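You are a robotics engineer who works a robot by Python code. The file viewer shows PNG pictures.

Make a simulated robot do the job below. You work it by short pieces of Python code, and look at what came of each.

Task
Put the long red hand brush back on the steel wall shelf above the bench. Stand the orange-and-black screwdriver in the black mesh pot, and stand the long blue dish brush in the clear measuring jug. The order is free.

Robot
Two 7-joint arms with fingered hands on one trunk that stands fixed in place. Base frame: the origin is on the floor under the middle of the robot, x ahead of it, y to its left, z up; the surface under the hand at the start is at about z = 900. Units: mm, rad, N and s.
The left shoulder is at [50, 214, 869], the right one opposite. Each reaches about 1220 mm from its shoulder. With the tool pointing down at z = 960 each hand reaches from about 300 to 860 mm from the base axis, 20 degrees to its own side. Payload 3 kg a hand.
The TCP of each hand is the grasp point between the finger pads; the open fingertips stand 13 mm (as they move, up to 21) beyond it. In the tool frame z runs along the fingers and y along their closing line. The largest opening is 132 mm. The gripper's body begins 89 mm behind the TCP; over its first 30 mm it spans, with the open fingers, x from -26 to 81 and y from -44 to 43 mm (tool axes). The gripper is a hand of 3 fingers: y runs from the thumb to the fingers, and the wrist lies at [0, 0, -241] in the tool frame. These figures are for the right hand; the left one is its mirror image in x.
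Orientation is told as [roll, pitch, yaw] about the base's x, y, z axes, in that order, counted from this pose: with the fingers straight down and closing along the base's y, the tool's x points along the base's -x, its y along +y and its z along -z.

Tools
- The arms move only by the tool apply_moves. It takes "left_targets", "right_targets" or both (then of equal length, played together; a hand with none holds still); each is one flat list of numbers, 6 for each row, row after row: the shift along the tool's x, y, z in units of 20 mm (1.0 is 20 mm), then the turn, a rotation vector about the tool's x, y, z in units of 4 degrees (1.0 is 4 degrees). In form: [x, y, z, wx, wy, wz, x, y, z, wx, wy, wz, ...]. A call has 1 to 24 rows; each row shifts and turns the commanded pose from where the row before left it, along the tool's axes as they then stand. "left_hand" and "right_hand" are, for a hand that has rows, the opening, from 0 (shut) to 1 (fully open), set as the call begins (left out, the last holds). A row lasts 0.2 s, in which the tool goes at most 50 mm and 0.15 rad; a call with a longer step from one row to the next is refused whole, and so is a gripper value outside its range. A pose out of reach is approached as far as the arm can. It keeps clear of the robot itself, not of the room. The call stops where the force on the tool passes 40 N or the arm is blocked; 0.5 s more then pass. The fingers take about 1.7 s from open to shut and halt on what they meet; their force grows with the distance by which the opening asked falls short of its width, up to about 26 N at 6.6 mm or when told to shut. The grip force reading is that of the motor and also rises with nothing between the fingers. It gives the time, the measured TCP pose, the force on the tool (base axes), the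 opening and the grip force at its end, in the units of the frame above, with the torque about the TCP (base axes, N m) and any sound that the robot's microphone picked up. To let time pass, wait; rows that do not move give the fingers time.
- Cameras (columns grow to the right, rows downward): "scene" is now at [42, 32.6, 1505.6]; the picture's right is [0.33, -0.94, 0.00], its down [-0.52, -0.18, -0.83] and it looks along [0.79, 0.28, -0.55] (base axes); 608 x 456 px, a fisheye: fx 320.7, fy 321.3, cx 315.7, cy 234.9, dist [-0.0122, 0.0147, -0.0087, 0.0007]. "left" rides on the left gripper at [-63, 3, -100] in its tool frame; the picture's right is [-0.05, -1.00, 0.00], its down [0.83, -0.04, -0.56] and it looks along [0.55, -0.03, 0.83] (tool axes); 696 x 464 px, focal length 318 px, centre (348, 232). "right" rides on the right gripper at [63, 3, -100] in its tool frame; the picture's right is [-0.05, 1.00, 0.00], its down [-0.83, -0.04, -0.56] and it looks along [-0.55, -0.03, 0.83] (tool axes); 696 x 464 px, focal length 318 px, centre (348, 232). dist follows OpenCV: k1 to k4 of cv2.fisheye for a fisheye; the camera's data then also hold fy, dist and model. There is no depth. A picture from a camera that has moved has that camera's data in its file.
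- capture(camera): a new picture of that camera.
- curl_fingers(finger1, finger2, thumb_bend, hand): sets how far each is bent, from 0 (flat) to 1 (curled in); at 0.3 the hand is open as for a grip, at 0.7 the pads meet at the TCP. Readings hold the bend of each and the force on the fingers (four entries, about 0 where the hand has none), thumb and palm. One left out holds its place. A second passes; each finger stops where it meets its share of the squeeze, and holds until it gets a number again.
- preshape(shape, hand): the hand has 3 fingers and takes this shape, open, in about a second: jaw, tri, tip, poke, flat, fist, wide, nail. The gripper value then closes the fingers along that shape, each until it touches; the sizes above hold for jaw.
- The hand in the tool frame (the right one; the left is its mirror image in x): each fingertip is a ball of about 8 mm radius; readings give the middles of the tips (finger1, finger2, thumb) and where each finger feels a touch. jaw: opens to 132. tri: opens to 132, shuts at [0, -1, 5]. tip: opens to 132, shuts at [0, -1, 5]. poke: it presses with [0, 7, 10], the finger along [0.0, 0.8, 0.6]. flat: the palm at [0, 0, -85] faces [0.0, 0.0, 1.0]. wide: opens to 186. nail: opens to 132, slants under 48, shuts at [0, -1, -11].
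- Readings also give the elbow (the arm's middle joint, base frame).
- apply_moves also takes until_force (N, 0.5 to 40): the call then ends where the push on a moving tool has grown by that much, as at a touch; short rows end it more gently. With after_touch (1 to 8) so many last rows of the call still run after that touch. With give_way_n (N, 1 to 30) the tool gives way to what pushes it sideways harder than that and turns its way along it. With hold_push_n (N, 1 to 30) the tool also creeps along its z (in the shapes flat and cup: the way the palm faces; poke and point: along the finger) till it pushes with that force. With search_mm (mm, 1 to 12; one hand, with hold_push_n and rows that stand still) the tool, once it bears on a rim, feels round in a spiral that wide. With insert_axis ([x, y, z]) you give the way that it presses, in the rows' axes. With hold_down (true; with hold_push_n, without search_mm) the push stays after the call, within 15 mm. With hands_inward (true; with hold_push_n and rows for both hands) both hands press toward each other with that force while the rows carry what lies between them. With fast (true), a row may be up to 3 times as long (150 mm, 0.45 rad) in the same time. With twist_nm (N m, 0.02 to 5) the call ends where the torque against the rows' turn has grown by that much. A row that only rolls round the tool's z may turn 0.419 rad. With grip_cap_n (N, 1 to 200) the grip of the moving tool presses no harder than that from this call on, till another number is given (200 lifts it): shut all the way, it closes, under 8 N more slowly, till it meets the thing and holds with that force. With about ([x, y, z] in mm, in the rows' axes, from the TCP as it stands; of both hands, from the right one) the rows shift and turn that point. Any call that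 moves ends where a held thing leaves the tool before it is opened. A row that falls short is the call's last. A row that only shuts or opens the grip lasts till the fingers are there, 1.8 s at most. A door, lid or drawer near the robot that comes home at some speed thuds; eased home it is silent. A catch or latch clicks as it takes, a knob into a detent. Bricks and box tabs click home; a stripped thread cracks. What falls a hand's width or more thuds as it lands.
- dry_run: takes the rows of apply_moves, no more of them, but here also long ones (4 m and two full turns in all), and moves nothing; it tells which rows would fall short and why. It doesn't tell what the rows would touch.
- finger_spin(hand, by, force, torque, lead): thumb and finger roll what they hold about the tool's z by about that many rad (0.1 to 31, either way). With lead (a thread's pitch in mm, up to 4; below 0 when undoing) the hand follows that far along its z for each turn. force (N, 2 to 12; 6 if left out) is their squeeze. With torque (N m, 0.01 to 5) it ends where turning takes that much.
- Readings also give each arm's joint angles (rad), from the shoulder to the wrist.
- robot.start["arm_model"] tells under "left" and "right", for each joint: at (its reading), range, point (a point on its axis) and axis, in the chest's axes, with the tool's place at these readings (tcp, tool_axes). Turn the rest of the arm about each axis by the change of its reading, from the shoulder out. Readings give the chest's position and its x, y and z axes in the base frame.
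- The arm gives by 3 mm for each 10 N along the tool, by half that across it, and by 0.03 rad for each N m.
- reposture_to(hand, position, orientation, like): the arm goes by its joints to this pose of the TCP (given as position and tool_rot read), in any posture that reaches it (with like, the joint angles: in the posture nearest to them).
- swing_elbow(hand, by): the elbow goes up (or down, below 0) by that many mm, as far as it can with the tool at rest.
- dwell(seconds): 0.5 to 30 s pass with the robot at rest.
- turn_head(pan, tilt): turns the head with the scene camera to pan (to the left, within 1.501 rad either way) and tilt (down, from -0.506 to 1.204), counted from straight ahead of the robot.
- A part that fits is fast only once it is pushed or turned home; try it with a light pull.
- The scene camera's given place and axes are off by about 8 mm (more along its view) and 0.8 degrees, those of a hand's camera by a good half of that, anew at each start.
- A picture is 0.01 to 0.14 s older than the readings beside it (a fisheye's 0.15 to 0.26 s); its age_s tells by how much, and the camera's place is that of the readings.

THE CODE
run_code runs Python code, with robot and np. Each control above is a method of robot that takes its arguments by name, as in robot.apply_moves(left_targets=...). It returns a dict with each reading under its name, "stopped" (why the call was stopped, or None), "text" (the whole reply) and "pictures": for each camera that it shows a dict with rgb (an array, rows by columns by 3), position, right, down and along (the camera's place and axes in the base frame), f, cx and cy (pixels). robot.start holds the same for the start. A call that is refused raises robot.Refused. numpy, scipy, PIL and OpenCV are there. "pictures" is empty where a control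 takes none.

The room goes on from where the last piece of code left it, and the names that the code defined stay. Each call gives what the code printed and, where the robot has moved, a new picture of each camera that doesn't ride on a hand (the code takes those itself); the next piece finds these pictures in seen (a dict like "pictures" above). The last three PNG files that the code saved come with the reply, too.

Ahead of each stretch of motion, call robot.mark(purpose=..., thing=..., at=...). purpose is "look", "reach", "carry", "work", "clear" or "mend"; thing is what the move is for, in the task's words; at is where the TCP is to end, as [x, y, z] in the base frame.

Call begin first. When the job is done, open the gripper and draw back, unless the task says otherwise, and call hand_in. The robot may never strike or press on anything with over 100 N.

Request:
begin()

```text
The code runs in /workdir/runs/start0.
t: 0.0
left_position: [558.9, 214.0, 1158.1]
left_tool_rot: [-0.001, 0.0, 0.0]
left_force: [-0.4, -0.4, -0.1]
left_torque: [0.02, 0.01, 0.0]
left_gripper_width: 132.0
left_gripper_force: 0.1
left_shape: jaw
left_bend: [0.3, 0.3, 0.3]
left_finger forces: [0.0, 0.0, 0.0, 0.0, 0.1, 0.0]
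left_fingertips: [[-12.4, 73.6, 4.8], [11.7, 73.5, 4.5], [0.2, -74.7, 3.9]]
left_joint angles: [0.031, 0.103, -0.019, 0.269, 0.037, 0.586, 1.557]
left_elbow: [307.2, 211.1, 1467.6]
right_position: [559.2, -213.1, 1158.6]
right_tool_rot: [0.0, -0.001, 0.0]
right_force: [0.0, -0.3, 0.1]
right_torque: [0.0, 0.0, -0.01]
right_gripper_width: 132.1
right_gripper_force: 0.1
right_shape: jaw
right_bend: [0.3, 0.3, 0.3]
right_finger forces: [0.0, 0.1, 0.0, 0.0, 0.0, 0.0]
right_fingertips: [[11.9, 73.9, 5.6], [-12.1, 73.5, 4.8], [-0.4, -74.7, 4.3]]
right_joint angles: [0.002, 0.103, -0.002, 0.269, 0.002, 0.586, -1.573]
right_elbow: [306.1, -215.2, 1467.5]
chest position: [-0.4, -0.9, 952.8]
chest axes: [[1.0, 0.0, 0.0], [0.0, 1.0, 0.0], [0.0, 0.0, 1.0]]
head pan, tilt: [0.34, 0.583]
at 0 s; pictures: scene
```

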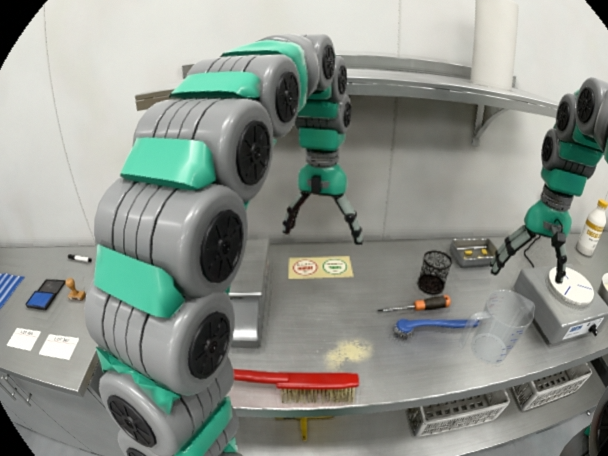

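```python
import numpy as np, cv2, json
from PIL import Image
print(robot.start.keys())
print(robot.start['arm_model'])
P={}
for c in ['scene','left','right']:
    r=robot.capture(camera=c)
    p=r['pictures'][c]
    P[c]=p
    print(c,{k:v for k,v in p.items() if k!='rgb'})
    im=Image.fromarray(p['rgb'])
    im.resize((im.width*2,im.height*2),Image.LANCZOS).save(f'{c}0.png')
```

```text
dict_keys(['stopped', 'text', 't', 'left_position', 'left_tool_rot', 'left_force', 'left_torque', 'left_gripper_width', 'left_gripper_force', 'left_shape', 'left_bend', 'left_finger forces', 'left_fingertips', 'left_joint angles', 'left_elbow', 'right_position', 'right_tool_rot', 'right_force', 'right_torque', 'right_gripper_width', 'right_gripper_force', 'right_shape', 'right_bend', 'right_finger forces', 'right_fingertips', 'right_joint angles', 'right_elbow', 'chest position', 'chest axes', 'head pan, tilt', 'pictures', 'arm_model'])
{'left': {'at': [0.03159, 0.10297, -0.01902, 0.26878, 0.03648, 0.58591, 1.55753], 'range': [[-2.46091, 2.46091], [-0.41888, 0.64577], [-0.62832, 0.62832], [-0.29671, 0.64577], [-2.86234, 2.86234], [-0.68068, 0.68068], [-3.00197, 3.00197]], 'point': [[50.0, 213.8, -85.0], [73.3, 214.5, 149.5], [119.3, 214.5, 293.9], [308.7, 210.4, 512.9], [383.1, 211.4, 527.0], [559.1, 213.7, 446.5], [559.1, 213.7, 386.5]], 'axis': [[0.0, 0.0, 1.0], [-0.0948, 2.9985, 0.0], [-1.9044, -0.0602, 0.608], [-0.0802, 3.9966, 0.1444], [-0.9825, -0.013, -0.1857], [-0.0398, 2.9997, 0.0005], [0.0002, -0.0002, 1.0]], 'slides': [False, False, False, False, False, False, False], 'tcp': [559.0, 213.8, 205.2], 'tool_axes': [[-1.0, 0.0001, 0.0002], [0.0001, 1.0, 0.0002], [-0.0002, 0.0002, -1.0]]}, 'right': {'at': [0.00227, 0.10297, -0.00122, 0.26878, 0.00244, 0.58573, -1.57167], 'range':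 [[-2.46091, 2.46091], [-0.41888, 0.64577], [-0.62832, 0.62832], [-0.29671, 0.64577], [-2.86234, 2.86234], [-0.68068, 0.68068], [-3.00197, 3.00197]], 'point': [[50.0, -213.7, -85.0], [73.3, -213.8, 149.5], [119.4, -213.8, 293.9], [308.6, -213.5, 513.0], [383.0, -213.6, 527.1], [559.0, -213.8, 446.6], [559.0, -213.8, 386.6]], 'axis': [[0.0, 0.0, -1.0], [0.0066, 3.0, 0.0], [1.9053, -0.0042, -0.6082], [0.0057, 4.0, -0.0097], [0.9826, -0.001, 0.1855], [0.0029, 3.0, -0.0001], [0.0002, 0.0, -1.0]], 'slides': [False, False, False, False, False, False, False], 'tcp': [559.1, -213.8, 205.3], 'tool_axes': [[-1.0, 0.0001, -0.0002], [0.0001, 1.0, 0.0], [0.0002, 0.0, -1.0]]}}
scene {'position': array([  42. ,   32.6, 1505.6]), 'right': array([ 0.3341, -0.9425,  0.    ]), 'down': array([-0.5189, -0.1839, -0.8348]), 'along': array([ 0.7868,  0.2789, -0.5505]), 'f': 320.7, 'cx': 315.7, 'cy': 234.9, 'fy': 321.3, 'dist': array([-0.0122,  0.0147, -0.0087,  0.0007]), 'model': 'fisheye', 'age_s': 0.177}
left {'position': array([ 622.2,  218.5, 1260.8]), 'right': array([ 5.090e-02, -9.988e-01,  7.000e-04]), 'down': array([-0.8305, -0.0419,  0.5553]), 'along': array([-0.5546, -0.0289, -0.8316]), 'f': 318.2, 'cx': 348.0, 'cy': 232.0, 'age_s': 0.034}
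right {'position': array([ 496.9, -209.7, 1260.8]), 'right': array([0.0523, 0.9986, 0.0012]), 'down': array([ 0.83  , -0.0442,  0.556 ]), 'along': array([ 0.5553, -0.0281, -0.8312]), 'f': 318.2, 'cx': 348.0, 'cy': 232.0, 'age_s': 0.039}
at 0 s; pictures: scene0.png, left0.png, right0.png
```

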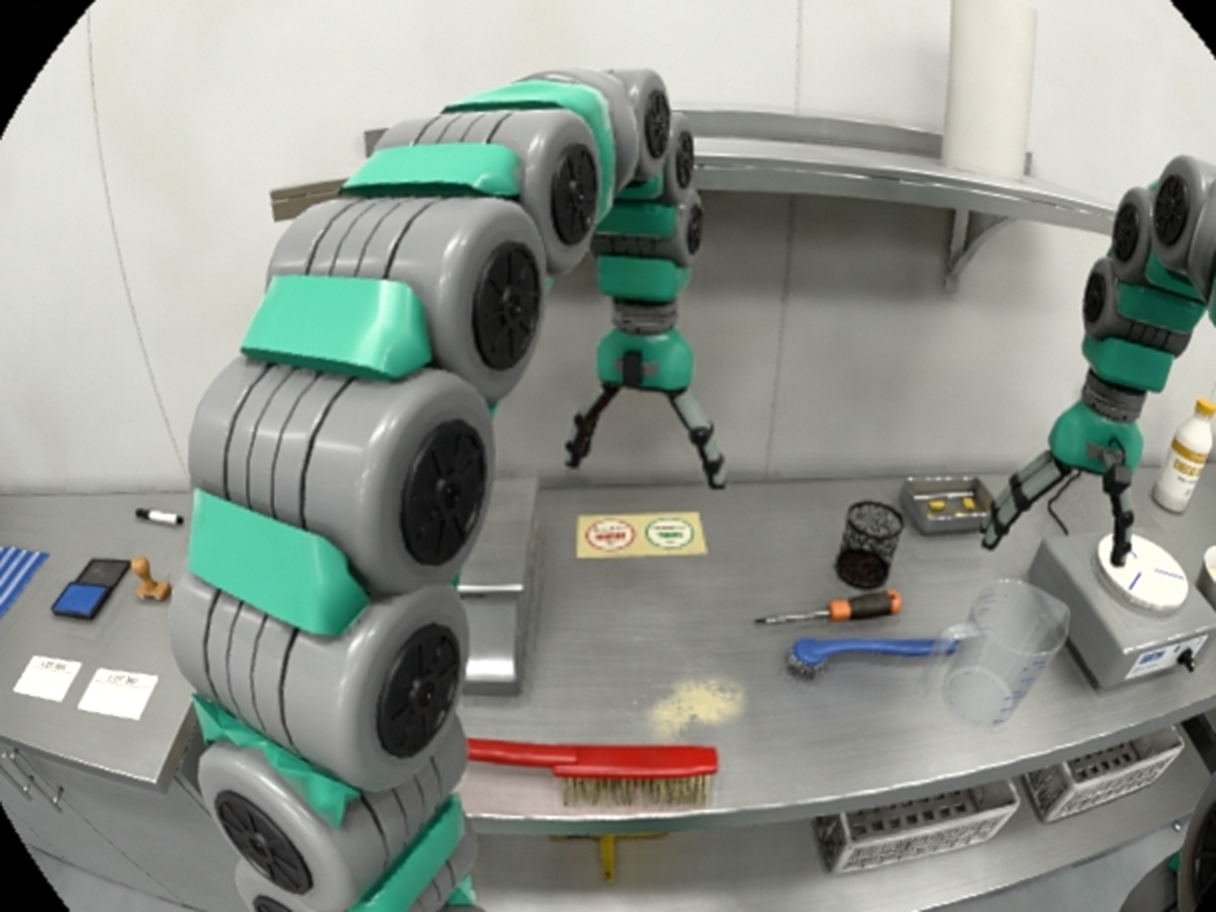

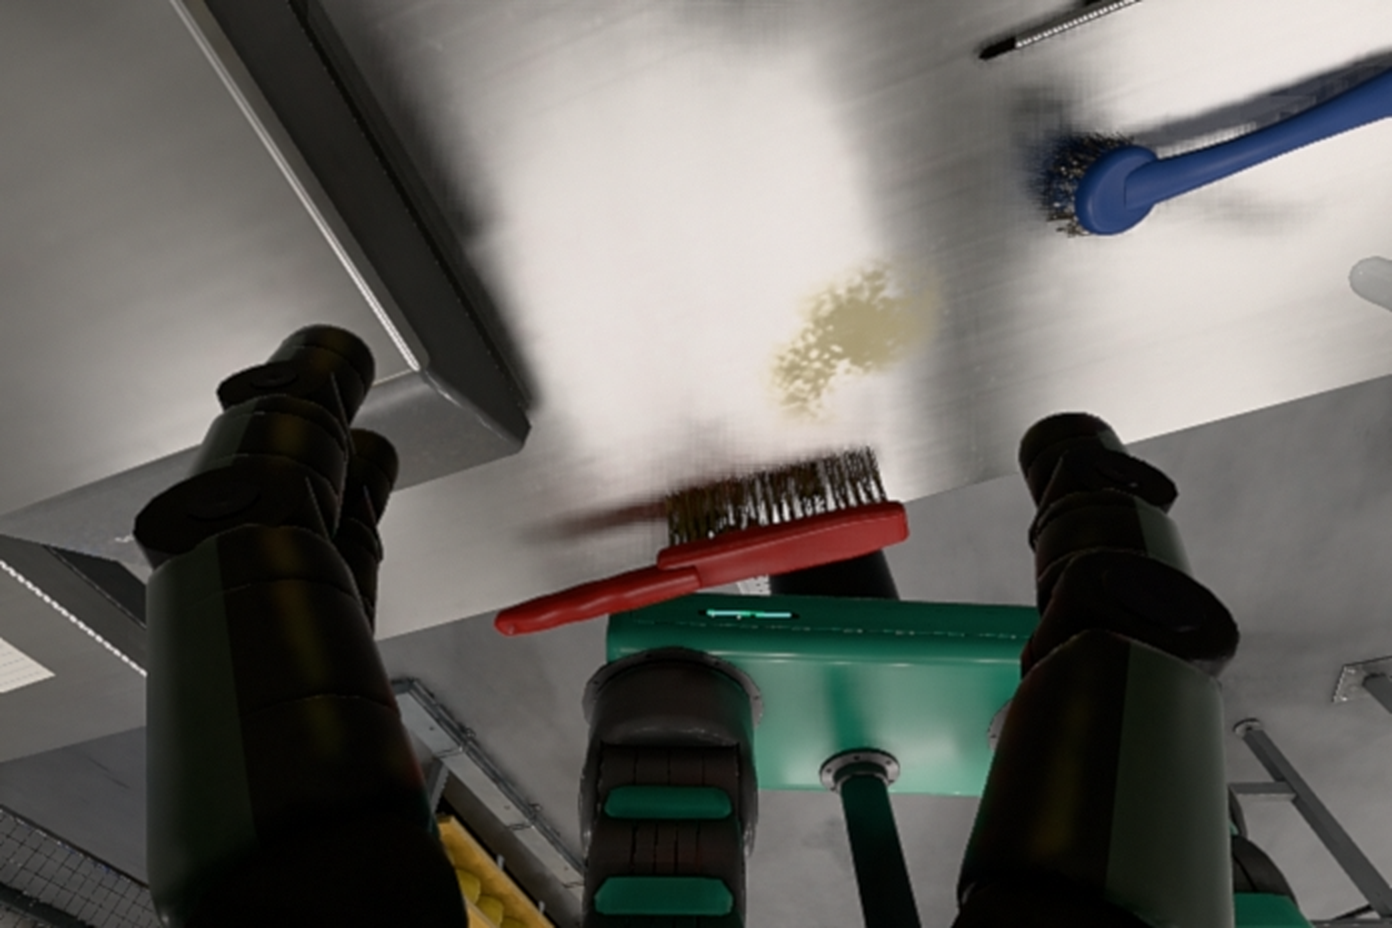

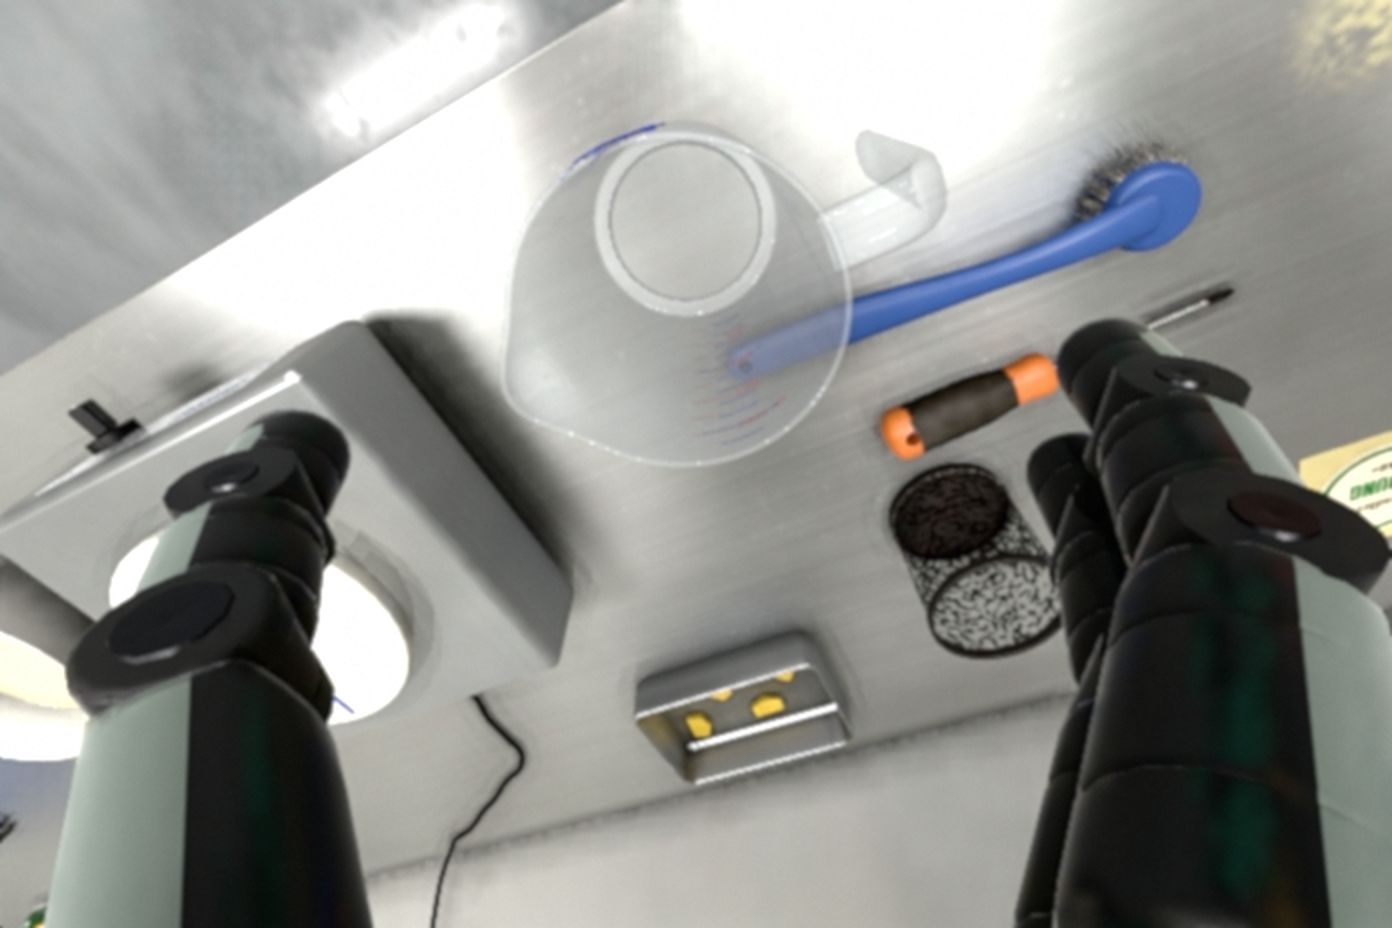

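```python
from scipy.spatial.transform import Rotation as Rot, Slerp
def ray(p,u,v):
    if p.get('model')=='fisheye':
        K=np.array([[p['f'],0,p['cx']],[0,p['fy'],p['cy']],[0,0,1.]])
        x=(u-p['cx'])/p['f']; y=(v-p['cy'])/p['fy']
        td=np.hypot(x,y); k=p['dist']; t=td
        for i in range(20):
            t=t-(t*(1+k[0]*t**2+k[1]*t**4+k[2]*t**6+k[3]*t**8)-td)/(1+3*k[0]*t**2+5*k[1]*t**4+7*k[2]*t**6+9*k[3]*t**8)
        d=np.array([np.sin(t)*x/max(td,1e-9),np.sin(t)*y/max(td,1e-9),np.cos(t)])
    else:
        d=np.array([(u-p['cx'])/p['f'],(v-p['cy'])/p['f'],1.])
    d=d[0]*np.array(p['right'])+d[1]*np.array(p['down'])+d[2]*np.array(p['along'])
    return np.array(p['position'],float),d/np.linalg.norm(d)
def proj(p,X):
    X=np.atleast_2d(np.array(X,float))-np.array(p['position'])
    x=X@np.array(p['right']);y=X@np.array(p['down']);z=X@np.array(p['along'])
    if p.get('model')=='fisheye':
        r=np.hypot(x,y);t=np.arctan2(r,z);k=p['dist']
        td=t*(1+k[0]*t**2+k[1]*t**4+k[2]*t**6+k[3]*t**8)
        return np.stack([p['cx']+p['f']*td*x/np.maximum(r,1e-9),p['cy']+p['fy']*td*y/np.maximum(r,1e-9)],-1)
    return np.stack([p['cx']+p['f']*x/z,p['cy']+p['f']*y/z],-1)
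def onz(p,u,v,z):
    o,d=ray(p,u,v); return o+d*(z-o[2])/d[2]
def tri(*obs):
    A=np.zeros((3,3));b=np.zeros(3);rs=[]
    for p,u,v in obs:
        o,d=ray(p,u,v);M=np.eye(3)-np.outer(d,d);A+=M;b+=M@o;rs.append((o,M))
    X=np.linalg.solve(A,b)
    return X.round(1),[round(float(np.linalg.norm(M@(X-o))),1) for o,M in rs]
def crop(p,x0,y0,x1,y1,s,name,grid=20,gamma=1.0):
    im=p['rgb'][y0:y1,x0:x1]
    if gamma!=1: im=(255*(im/255.)**gamma).astype(np.uint8)
    im=cv2.resize(im,None,fx=s,fy=s,interpolation=cv2.INTER_CUBIC)
    im=np.ascontiguousarray(im)
    for x in range((x0//grid+1)*grid,x1,grid):
        X=int((x-x0+.5)*s);cv2.line(im,(X,0),(X,10),(255,0,0),1);cv2.putText(im,str(x),(X-12,22),0,0.4,(255,0,0),1)
        for y in range((y0//grid+1)*grid,y1,grid):
            Y=int((y-y0+.5)*s);cv2.circle(im,(X,Y),1,(0,255,255),-1)
    for y in range((y0//grid+1)*grid,y1,grid):
        Y=int((y-y0+.5)*s);cv2.line(im,(0,Y),(10,Y),(255,0,0),1);cv2.putText(im,str(y),(12,Y+4),0,0.4,(255,0,0),1)
    Image.fromarray(im).save(name)
def ortho(p,z,xr,yr,s=2,name=None):
    # top view: up = +x, left=+y
    xs=np.arange(xr[1],xr[0],-1/s);ys=np.arange(yr[1],yr[0],-1/s)
    Y,X=np.meshgrid(ys,xs)
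    uv=proj(p,np.stack([X.ravel(),Y.ravel(),np.full(X.size,z)],-1)).reshape(*X.shape,2).astype(np.float32)
    im=cv2.remap(p['rgb'],uv[...,0],uv[...,1],cv2.INTER_CUBIC)
    for x in range(int(np.ceil(xr[0]/50))*50,xr[1],50):
        r=int((xr[1]-x)*s);cv2.putText(im,str(x),(2,r+4),0,0.4,(255,0,0),1)
        for y in range(int(np.ceil(yr[0]/50))*50,yr[1],50):
            c=int((yr[1]-y)*s);cv2.circle(im,(c,r),2,(0,255,255),-1)
    for y in range(int(np.ceil(yr[0]/50))*50,yr[1],50):
        c=int((yr[1]-y)*s);cv2.putText(im,str(y),(c-12,12),0,0.4,(255,0,0),1)
    if name: Image.fromarray(im).save(name)
    return im
S0,L0,R0=P['scene'],P['left'],P['right']
crop(S0,360,220,560,380,6,'a.png')
crop(S0,200,320,400,440,6,'b.png')
crop(S0,120,0,608,170,3,'c.png')
```

```text
at 0 s; pictures: a.png, b.png, c.png
```

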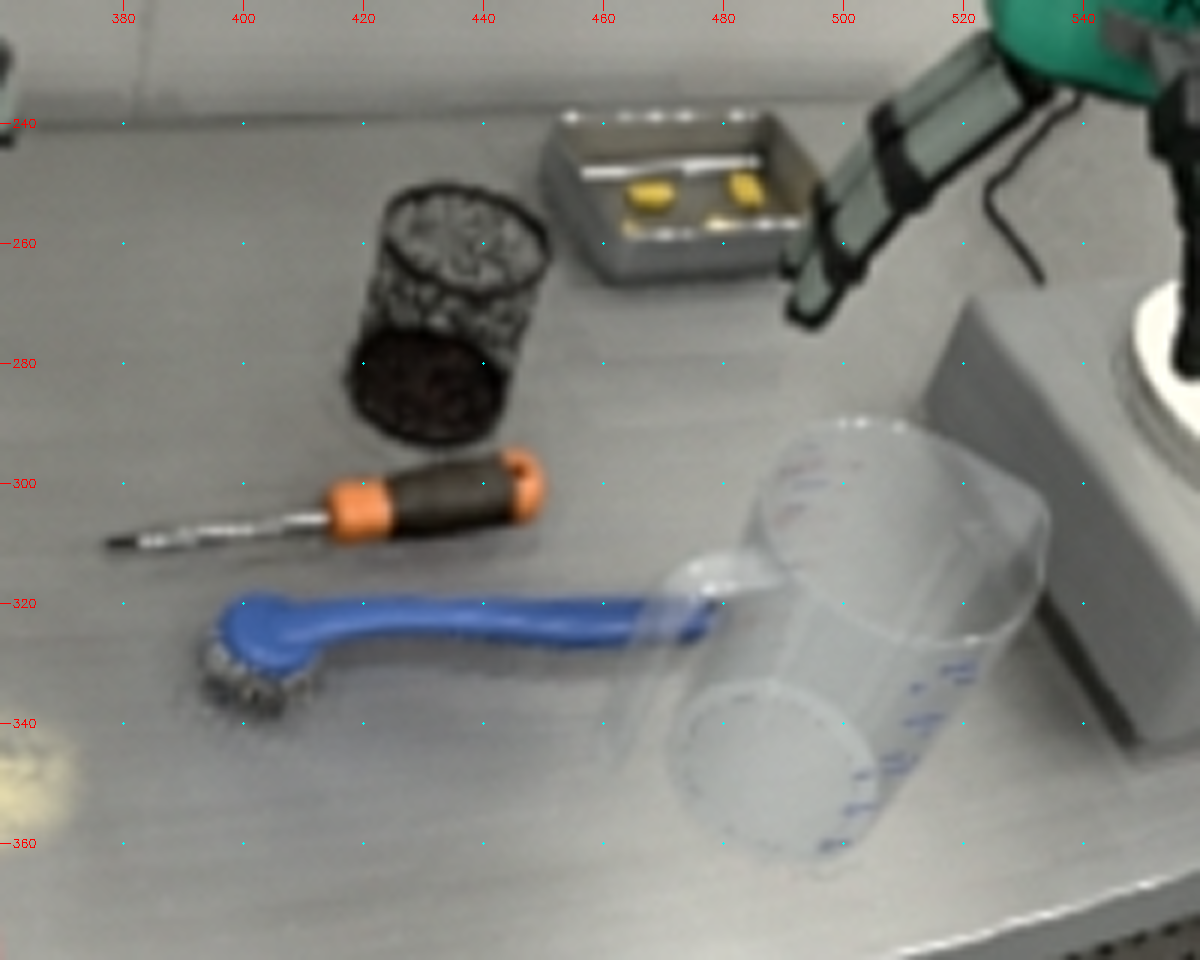

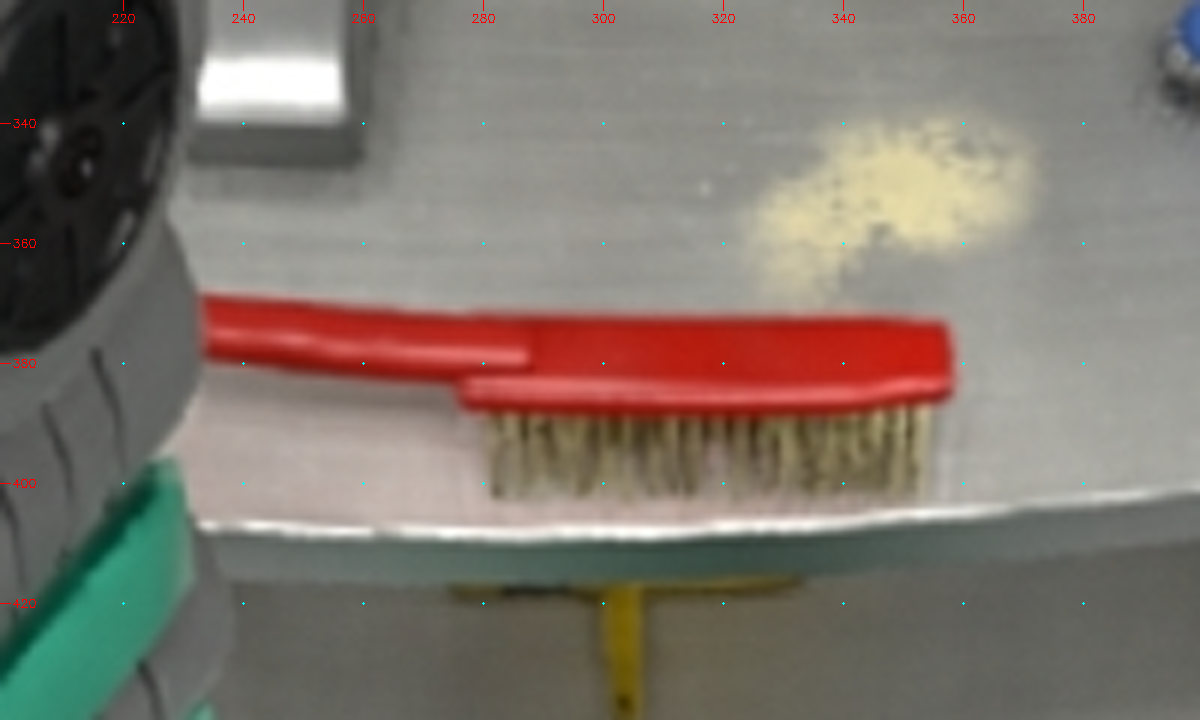

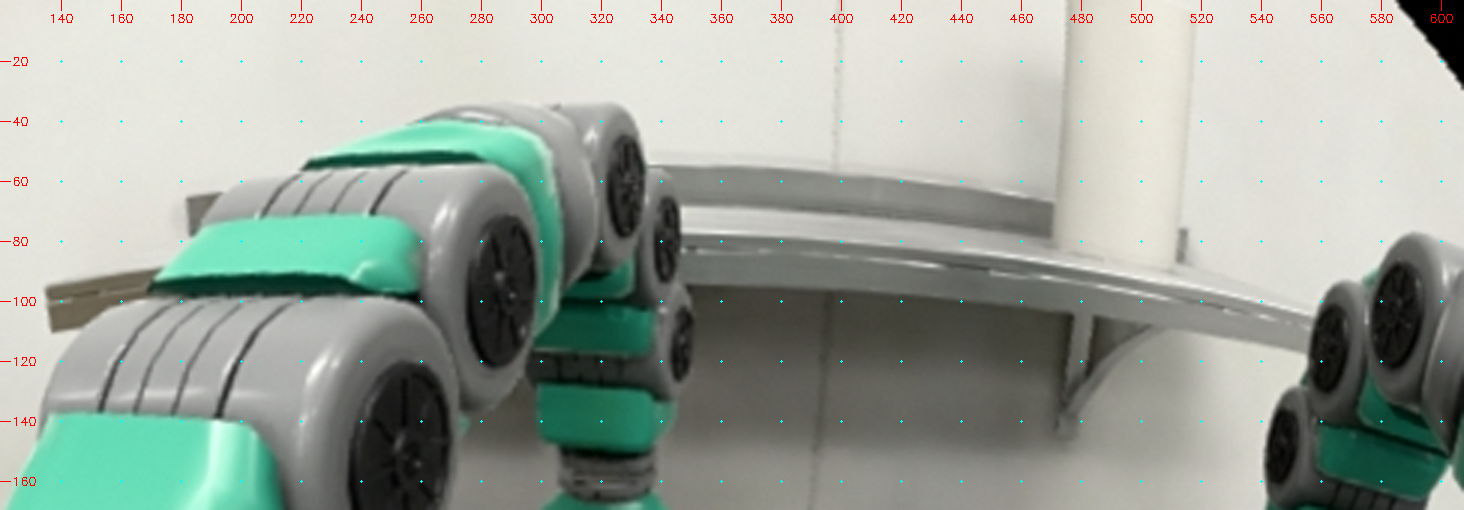

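```python
crop(R0,240,40,640,340,3,'a.png')
crop(L0,220,180,480,340,5,'b.png')
crop(L0,470,0,696,160,5,'c.png')
```

```text
at 0 s; pictures: a.png, b.png, c.png
```

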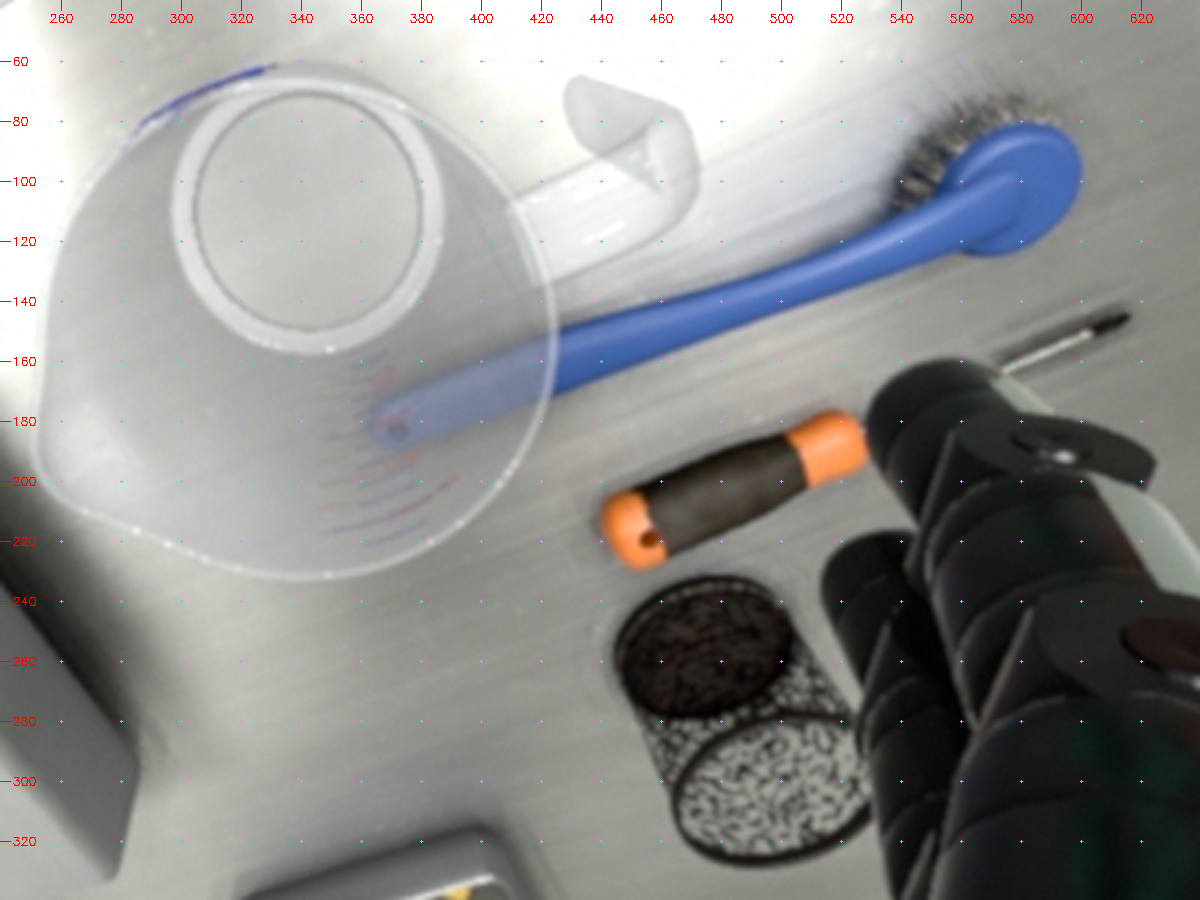

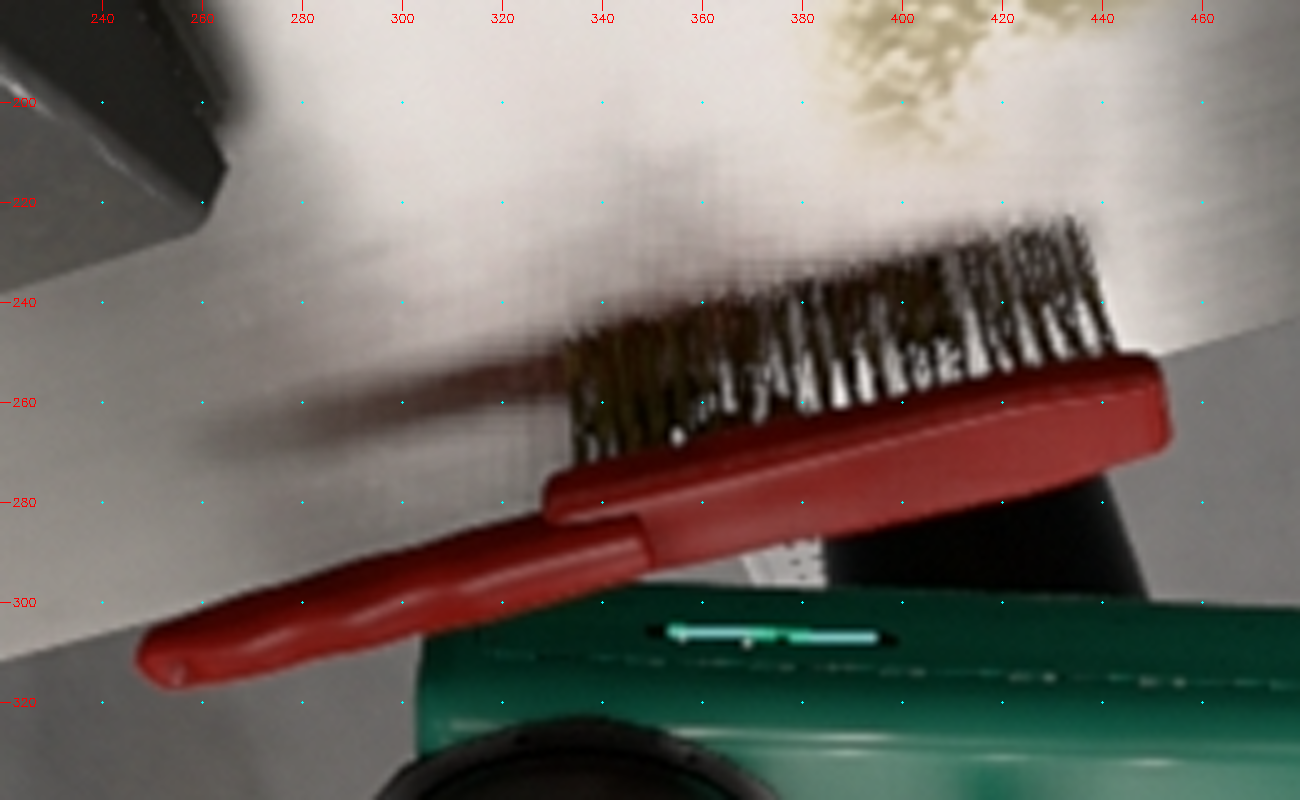

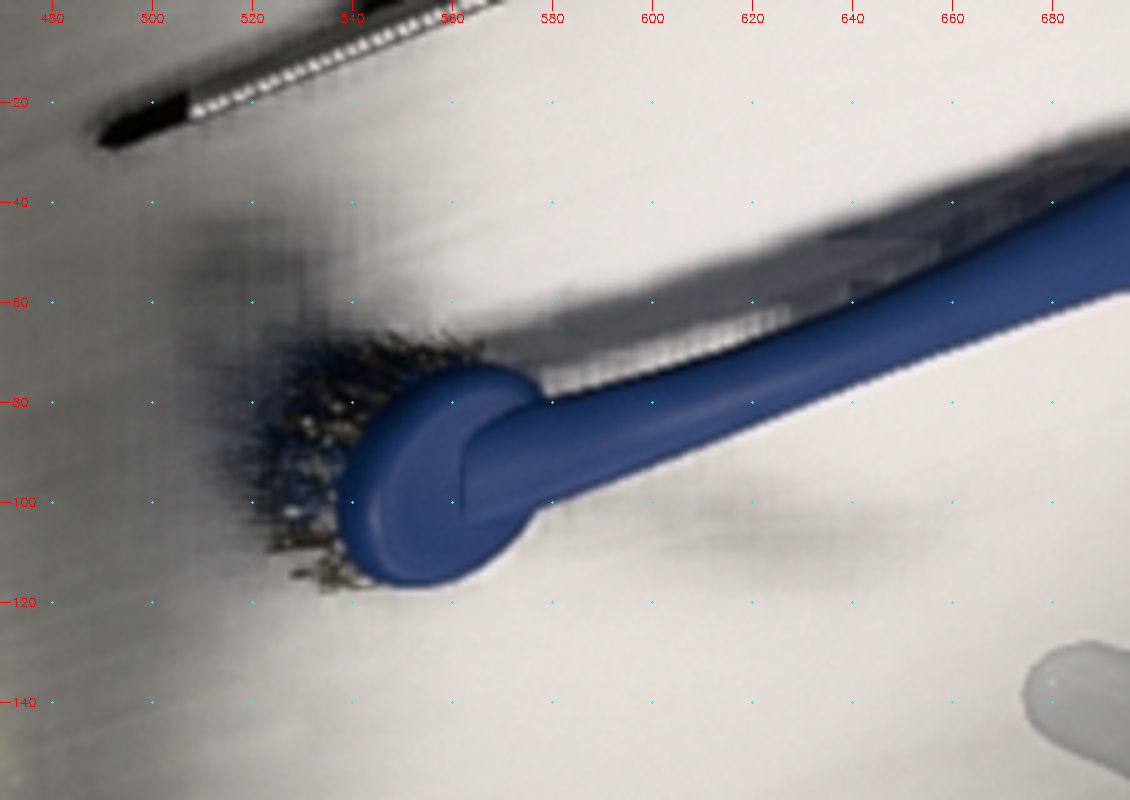

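```python
print('sd tip',tri((S0,377,310.3),(L0,489,28),(R0,616.5,145)), tri((L0,489,28),(R0,616.5,145)))
print('sd tip z902',onz(S0,377,310.3,903),onz(L0,489,28,903),onz(R0,616.5,145,903))
print('sd butt',tri((S0,450,300),(R0,440.5,217)))
print('sd black/orange front',tri((S0,424.5,304),(R0,505,193)))
print('sd hole',tri((S0,445.5,296.5),(R0,456,219)))
print('blue head centre',tri((S0,403.5,324),(L0,559,95),(R0,578,102)),tri((L0,559,95),(R0,578,102)))
print('blue end',tri((S0,480,322.5),(R0,363,184)))
print('pot base',tri((S0,430.5,284),(R0,474,255)))
print('pot top',tri((S0,437.2,259.7),(R0,499,302)))
print('jug base',tri((S0,488.5,348),(R0,342,111)))
print('jug top',tri((S0,508.5,308),(R0,340,149)))
print('jug spout',tri((S0,533.5,303),(R0,254,202)))
print('red head end top far',tri((S0,357.5,373.5),(L0,451,256)))
print('red head end top near',tri((S0,358,382),(L0,453,267)))
print('red handle joint',tri((S0,287.5,377),(L0,349.5,288)))
print('red head corner near (handle side)', tri((S0,276.5,383),(L0,331,294)))
print('bristle',tri((S0,353.5,401),(L0,441,236)))
for u,v in [(240,407.5),(300,408.3),(360,404.5),(398,402),(510,378),(558,365)]:
    print('edge',onz(S0,u,v,900).round())
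for u,v in [(220,312),(478,243.5),(695,188)]:
    print('edgeL',onz(L0,u,v,900).round())
for u,v in [(0,189),(150,98),(312,0)]:
    print('edgeR',onz(R0,u,v,900).round())
for u,v in [(280,243),(364,240),(420,238.5),(500,237),(20,247)]:
    print('wall',onz(S0,u,v,900).round())
for u,v in [(187,438),(300,402),(430,370),(535,346)]:
    print('wallR',onz(R0,u,v,900).round())
ortho(S0,900,(250,1100),(-500,700),1,'a.png');
```

```text
sd tip (array([624.6,  80.1, 907.4]), [9.6, 6.1, 7.5]) (array([626. ,  86. , 910.4]), [3.9, 3.9])
sd tip z902 [623.91758459  71.23430301 903.        ] [622.31855396  84.50960958 903.        ] [632.59463114  91.42036113 903.        ]
sd butt (array([ 695.5, -112.4,  930.9]), [6.1, 6.1])
sd black/orange front (array([665.9, -43.1, 929.4]), [8.2, 8.2])
sd hole (array([692.7, -97.1, 942.1]), [5.6, 5.6])
blue head centre (array([572.7,   6. , 931.4]), [7.9, 4.6, 5.6]) (array([573.9,  11.6, 932.8]), [1.8, 1.8])
blue end (array([ 660.7, -205.4,  902.6]), [7.5, 7.5])
pot base (array([764.4, -56.9, 917.6]), [7.4, 7.4])
pot top (array([ 761.8,  -57.7, 1006.3]), [6.5, 6.5])
jug base (array([ 575.2, -225.9,  902. ]), [7.0, 7.0])
jug top (array([ 568.7, -221.7, 1047.2]), [3.5, 3.5])
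jug spout (array([ 610.1, -295.4, 1039.1]), [6.2, 6.2])
red head end top far (array([388.9,  74. , 952.6]), [5.8, 5.8])
red head end top near (array([370.7,  67.5, 951.5]), [5.2, 5.2])
red handle joint (array([334.9, 198.2, 958.4]), [3.6, 3.6])
red head corner near (handle side) (array([317.6, 218.5, 951.4]), [7.2, 7.2])
bristle (array([366.6,  66. , 876.7]), [2.9, 2.9])
edge [259. 272. 900.]
edge [305. 159. 900.]
edge [351.  47. 900.]
edge [378. -28. 900.]
edge [ 490. -288.  900.]
edge [ 549. -441.  900.]
edgeL [214. 407. 900.]
edgeL [371.  23. 900.]
edgeL [ 469. -224.  900.]
edgeR [ 650. -653.  900.]
edgeR [ 556. -423.  900.]
edgeR [ 481. -241.  900.]
wall [822. 435. 900.]
wall [933. 175. 900.]
wall [1008.  -12.  900.]
wall [1130. -332.  900.]
wall [ 361. 1582.  900.]
wallR [1312. -639.  900.]
wallR [1166. -346.  900.]
wallR [1065.  -81.  900.]
wallR [1002.  101.  900.]
at 0 s; pictures: a.png
```

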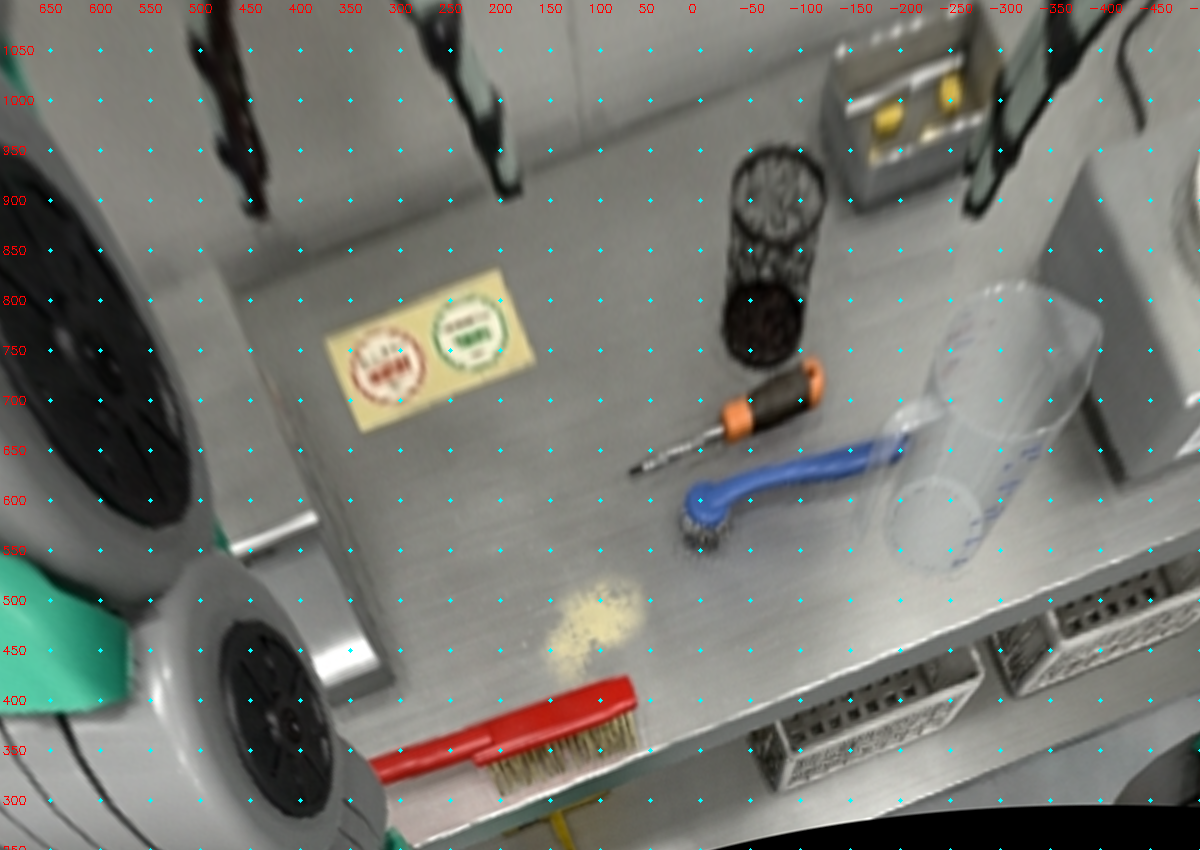

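```python
R00=np.diag([-1.,1,-1])
def Rof(rpy): return Rot.from_euler('xyz',rpy).as_matrix()@R00
def rpyof(R): return Rot.from_matrix(R@R00).as_euler('xyz')
st=robot.start
def tipsw(st,h):
    R=Rof(st[h+'_tool_rot']);return np.array(st[h+'_position'])+np.array(st[h+'_fingertips'])@R.T
def overlay(p,pts,box,s,name,rad=None,gamma=1.0,grid=20,lines=None):
    x0,y0,x1,y1=box
    crop(p,x0,y0,x1,y1,s,name,grid=grid,gamma=gamma)
    im=np.array(Image.open(name))
    f=lambda uv:(int(round((uv[0]-x0+.5)*s)),int(round((uv[1]-y0+.5)*s)))
    for X in pts:
        uv=proj(p,X)[0];cv2.circle(im,f(uv),2,(255,0,255),-1)
        if rad:
            d=X-np.array(p['position']);d/=np.linalg.norm(d);a=np.cross(d,[0.3,0.5,1]);a/=np.linalg.norm(a);b=np.cross(d,a)
            for t in np.linspace(0,6.283,40):
                cv2.circle(im,f(proj(p,X+rad*(np.cos(t)*a+np.sin(t)*b))[0]),1,(255,0,255),-1)
    for L in (lines or []):
        uv=proj(p,L)
        for i in range(len(uv)-1): cv2.line(im,f(uv[i]),f(uv[i+1]),(0,255,0),1)
    Image.fromarray(im).save(name)
TL,TR=tipsw(st,'left'),tipsw(st,'right')
print(proj(S0,TL),proj(S0,TR))
overlay(S0,list(TL)+list(TR),(270,190,590,300),4,'a.png',8,0.7)
overlay(L0,TL,(100,140,620,300),2.5,'b.png',8,0.5)
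overlay(R0,TR,(100,140,620,300),2.5,'c.png',8,0.6)
```

```text
[[285.92898393 222.03525852]
 [281.25084412 227.60009439]
 [352.23793358 237.7187076 ]] [[489.88623065 268.53743585]
 [488.99760254 260.84752656]
 [553.6347934  276.86374526]]
at 0 s; pictures: a.png, b.png, c.png
```

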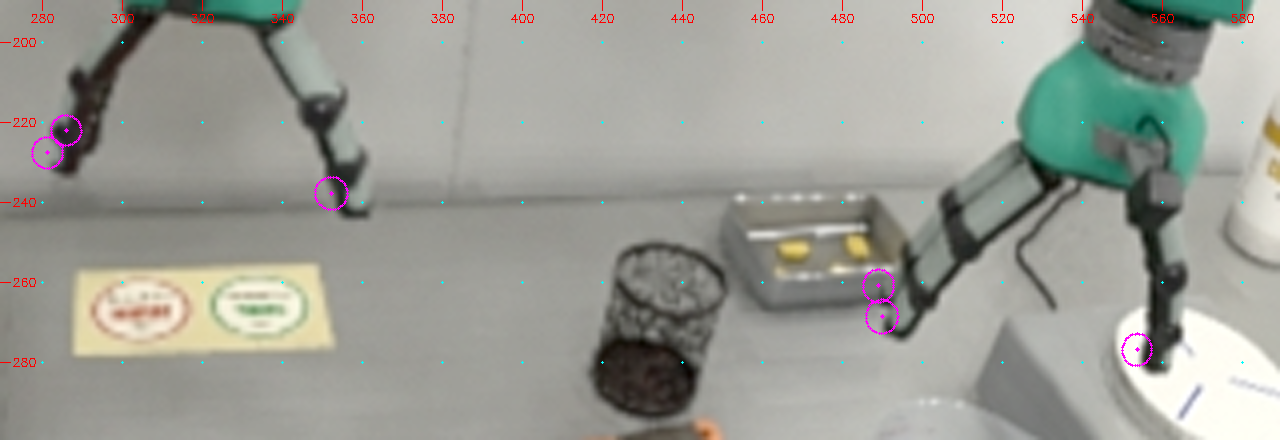

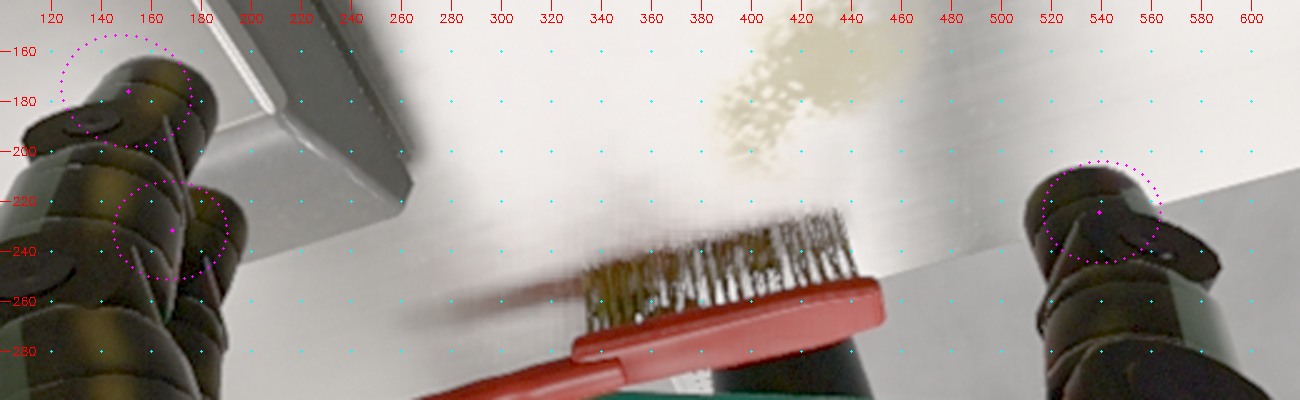

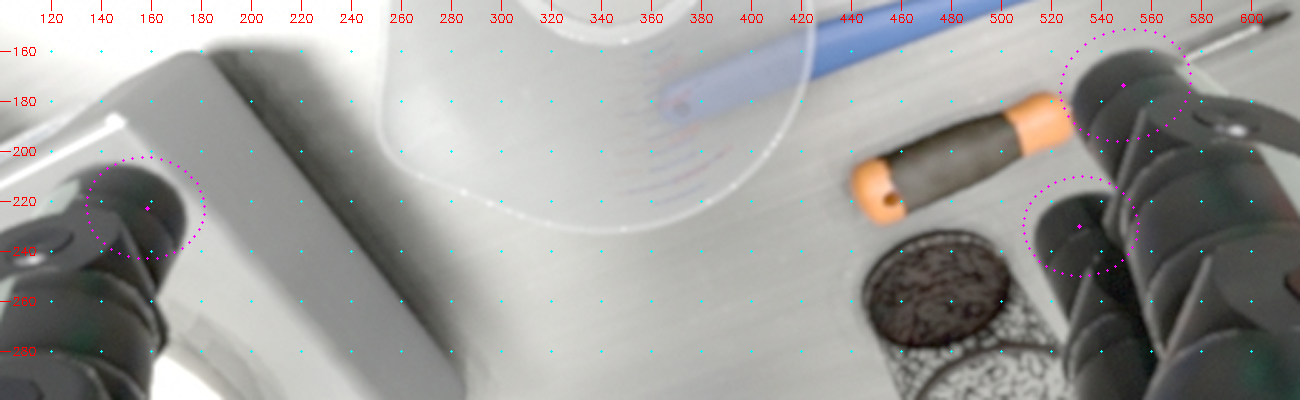

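```python
from scipy.optimize import least_squares
COR={'scene':np.zeros(6),'left':np.zeros(6),'right':np.zeros(6)}
def cor(p,c):
    A=np.stack([p['right'],p['down'],p['along']],1).astype(float)
    U,_,Vt=np.linalg.svd(A);A=U@Vt
    q=dict(p);q['position']=np.array(p['position'])+A@c[:3]
    B=A@Rot.from_rotvec(np.radians(c[3:])).as_matrix()
    q['right'],q['down'],q['along']=B[:,0],B[:,1],B[:,2]
    return q
RAW={'S0':('scene',P['scene']),'L0':('left',P['left']),'R0':('right',P['right'])}
known=[('S0',TL[1],(286,229),1),('S0',TL[2],(357.5,239.5),1),('S0',TR[0],(494.5,270),1),('S0',TR[2],(558,278.5),1),
 ('L0',TL[0],(161,182),5),('L0',TL[1],(177,232),5),('L0',TL[2],(533,225),5),('R0',TR[0],(553,180),5),('R0',TR[1],(535,235),5),('R0',TR[2],(152,224),5)]
pts={'sdtip':[('S0',377,310.3),('L0',489,28),('R0',616.5,145)],
'sdblk':[('L0',507.5,21.5),('R0',603,149.5),('S0',382.5,309.7)],
'sdbutt':[('S0',450,300),('R0',440.5,217)],
'sdhole':[('S0',445.5,296.5),('R0',456,219)],
'sdring':[('S0',423.5,304.3),('R0',505,193)],
'bhead':[('S0',403.5,324),('L0',559,95),('R0',578,102)],
'potb':[('S0',430.5,284),('R0',474,255)],
'pott':[('S0',437.2,259.7),('R0',499,302)],
'jugb':[('S0',488.5,348),('R0',342,111)],
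'y1':[('S0',467.7,252),('R0',384,353)],
'y2':[('S0',484,251),('R0',349.5,362.5)],
'red1':[('S0',357.5,373.5),('L0',451,256)],
'red2':[('S0',358,382),('L0',453,267)],
'redj':[('S0',287.5,377),('L0',349.5,288)],
}
def bundle():
    names=list(pts)
    X0=np.array([tri(*[(RAW[c][1],u,v) for c,u,v in pts[n]])[0] for n in names])
    def res(x):
        C={k:x[6*i:6*i+6] for i,k in enumerate(['scene','left','right'])}
        cams={k:cor(p,C[c]) for k,(c,p) in RAW.items()}
        r=[C['scene']/np.array([4.5,4.5,7,.5,.5,.5]),C['left']/np.array([2.5,2.5,4,.3,.3,.3]),C['right']/np.array([2.5,2.5,4,.3,.3,.3])]
        for c,X,uv,s in known: r.append((proj(cams[c],X)[0]-uv)/s)
        for i,n in enumerate(names):
            for c,u,v in pts[n]: r.append((proj(cams[c],x[18+3*i:21+3*i])[0]-[u,v])/(0.8 if c[0]=='S' else 1.2))
        return np.concatenate(r)
    s=least_squares(res,np.concatenate([np.zeros(18),X0.ravel()]),loss='soft_l1')
    for i,k in enumerate(['scene','left','right']): COR[k]=s.x[6*i:6*i+6];print(k,COR[k].round(2))
    print('cost',s.cost)
    out={n:s.x[18+3*i:21+3*i] for i,n in enumerate(names)}
    for n in names: print(n,out[n].round(1))
    return out
X=bundle()
S0,L0,R0=[cor(RAW[k][1],COR[RAW[k][0]]) for k in ['S0','L0','R0']]
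def fitline(ps):
    ps=np.array(ps)[:,:2];c=ps.mean(0);d=np.linalg.svd(ps-c)[2][0];n=np.array([d[1],-d[0]]);n*=np.sign(n[0]);return round(np.degrees(np.arctan2(n[1],n[0])),2),round(n@c,1)
for z in (895,900,905):
  print(z,'edge',fitline([onz(S0,u,v,z) for u,v in [(240,407.5),(300,408.3),(360,404.5),(398,402),(510,378),(558,365)]]),fitline([onz(L0,u,v,z) for u,v in [(220,312),(478,243.5),(695,188)]]),fitline([onz(R0,u,v,z) for u,v in [(0,189),(150,98),(312,0)]]))
  print('wall',fitline([onz(S0,u,v,z) for u,v in [(280,243),(364,240),(420,238.5),(500,237),(20,247)]]),fitline([onz(R0,u,v,z) for u,v in [(187,438),(300,402),(430,370),(535,346)]]))
crop(S0,330,40,570,160,6,'a.png',grid=10)
crop(S0,120,50,220,120,8,'b.png',grid=10)
```

```text
scene [-5.16  2.78  0.37  0.57 -0.43 -0.14]
left [-0.41 -0.43 -5.15 -0.02  0.    0.06]
right [ 0.44 -1.01  3.3   0.44 -0.05 -0.16]
cost 7.621601408341146
sdtip [625.8  84.2 906. ]
sdblk [631.1  69.7 908.2]
sdbutt [ 703.  -106.   921.2]
sdhole [700.4 -90.5 931.9]
sdring [675.1 -32.8 916.6]
bhead [573.8   9.2 931.5]
potb [776.4 -48.3 904.9]
pott [776.8 -48.4 993.5]
jugb [ 576.5 -220.2  901.2]
y1 [ 984.8 -171.2  906.6]
y2 [1003.9 -232.7  910.6]
red1 [390.6  79.5 956.5]
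red2 [372.4  72.8 955.4]
redj [335.1 202.9 961.1]
895 edge (np.float64(22.6), np.float64(350.1)) (np.float64(22.02), np.float64(346.9)) (np.float64(22.54), np.float64(349.4))
wall (np.float64(22.28), np.float64(948.8)) (np.float64(22.71), np.float64(948.5))
900 edge (np.float64(22.6), np.float64(347.6)) (np.float64(22.02), np.float64(351.2)) (np.float64(22.54), np.float64(349.8))
wall (np.float64(22.28), np.float64(941.4)) (np.float64(22.71), np.float64(940.6))
905 edge (np.float64(22.6), np.float64(345.1)) (np.float64(22.02), np.float64(355.4)) (np.float64(22.54), np.float64(350.3))
wall (np.float64(22.28), np.float64(934.0)) (np.float64(22.71), np.float64(932.8))
at 0 s; pictures: a.png, b.png
```

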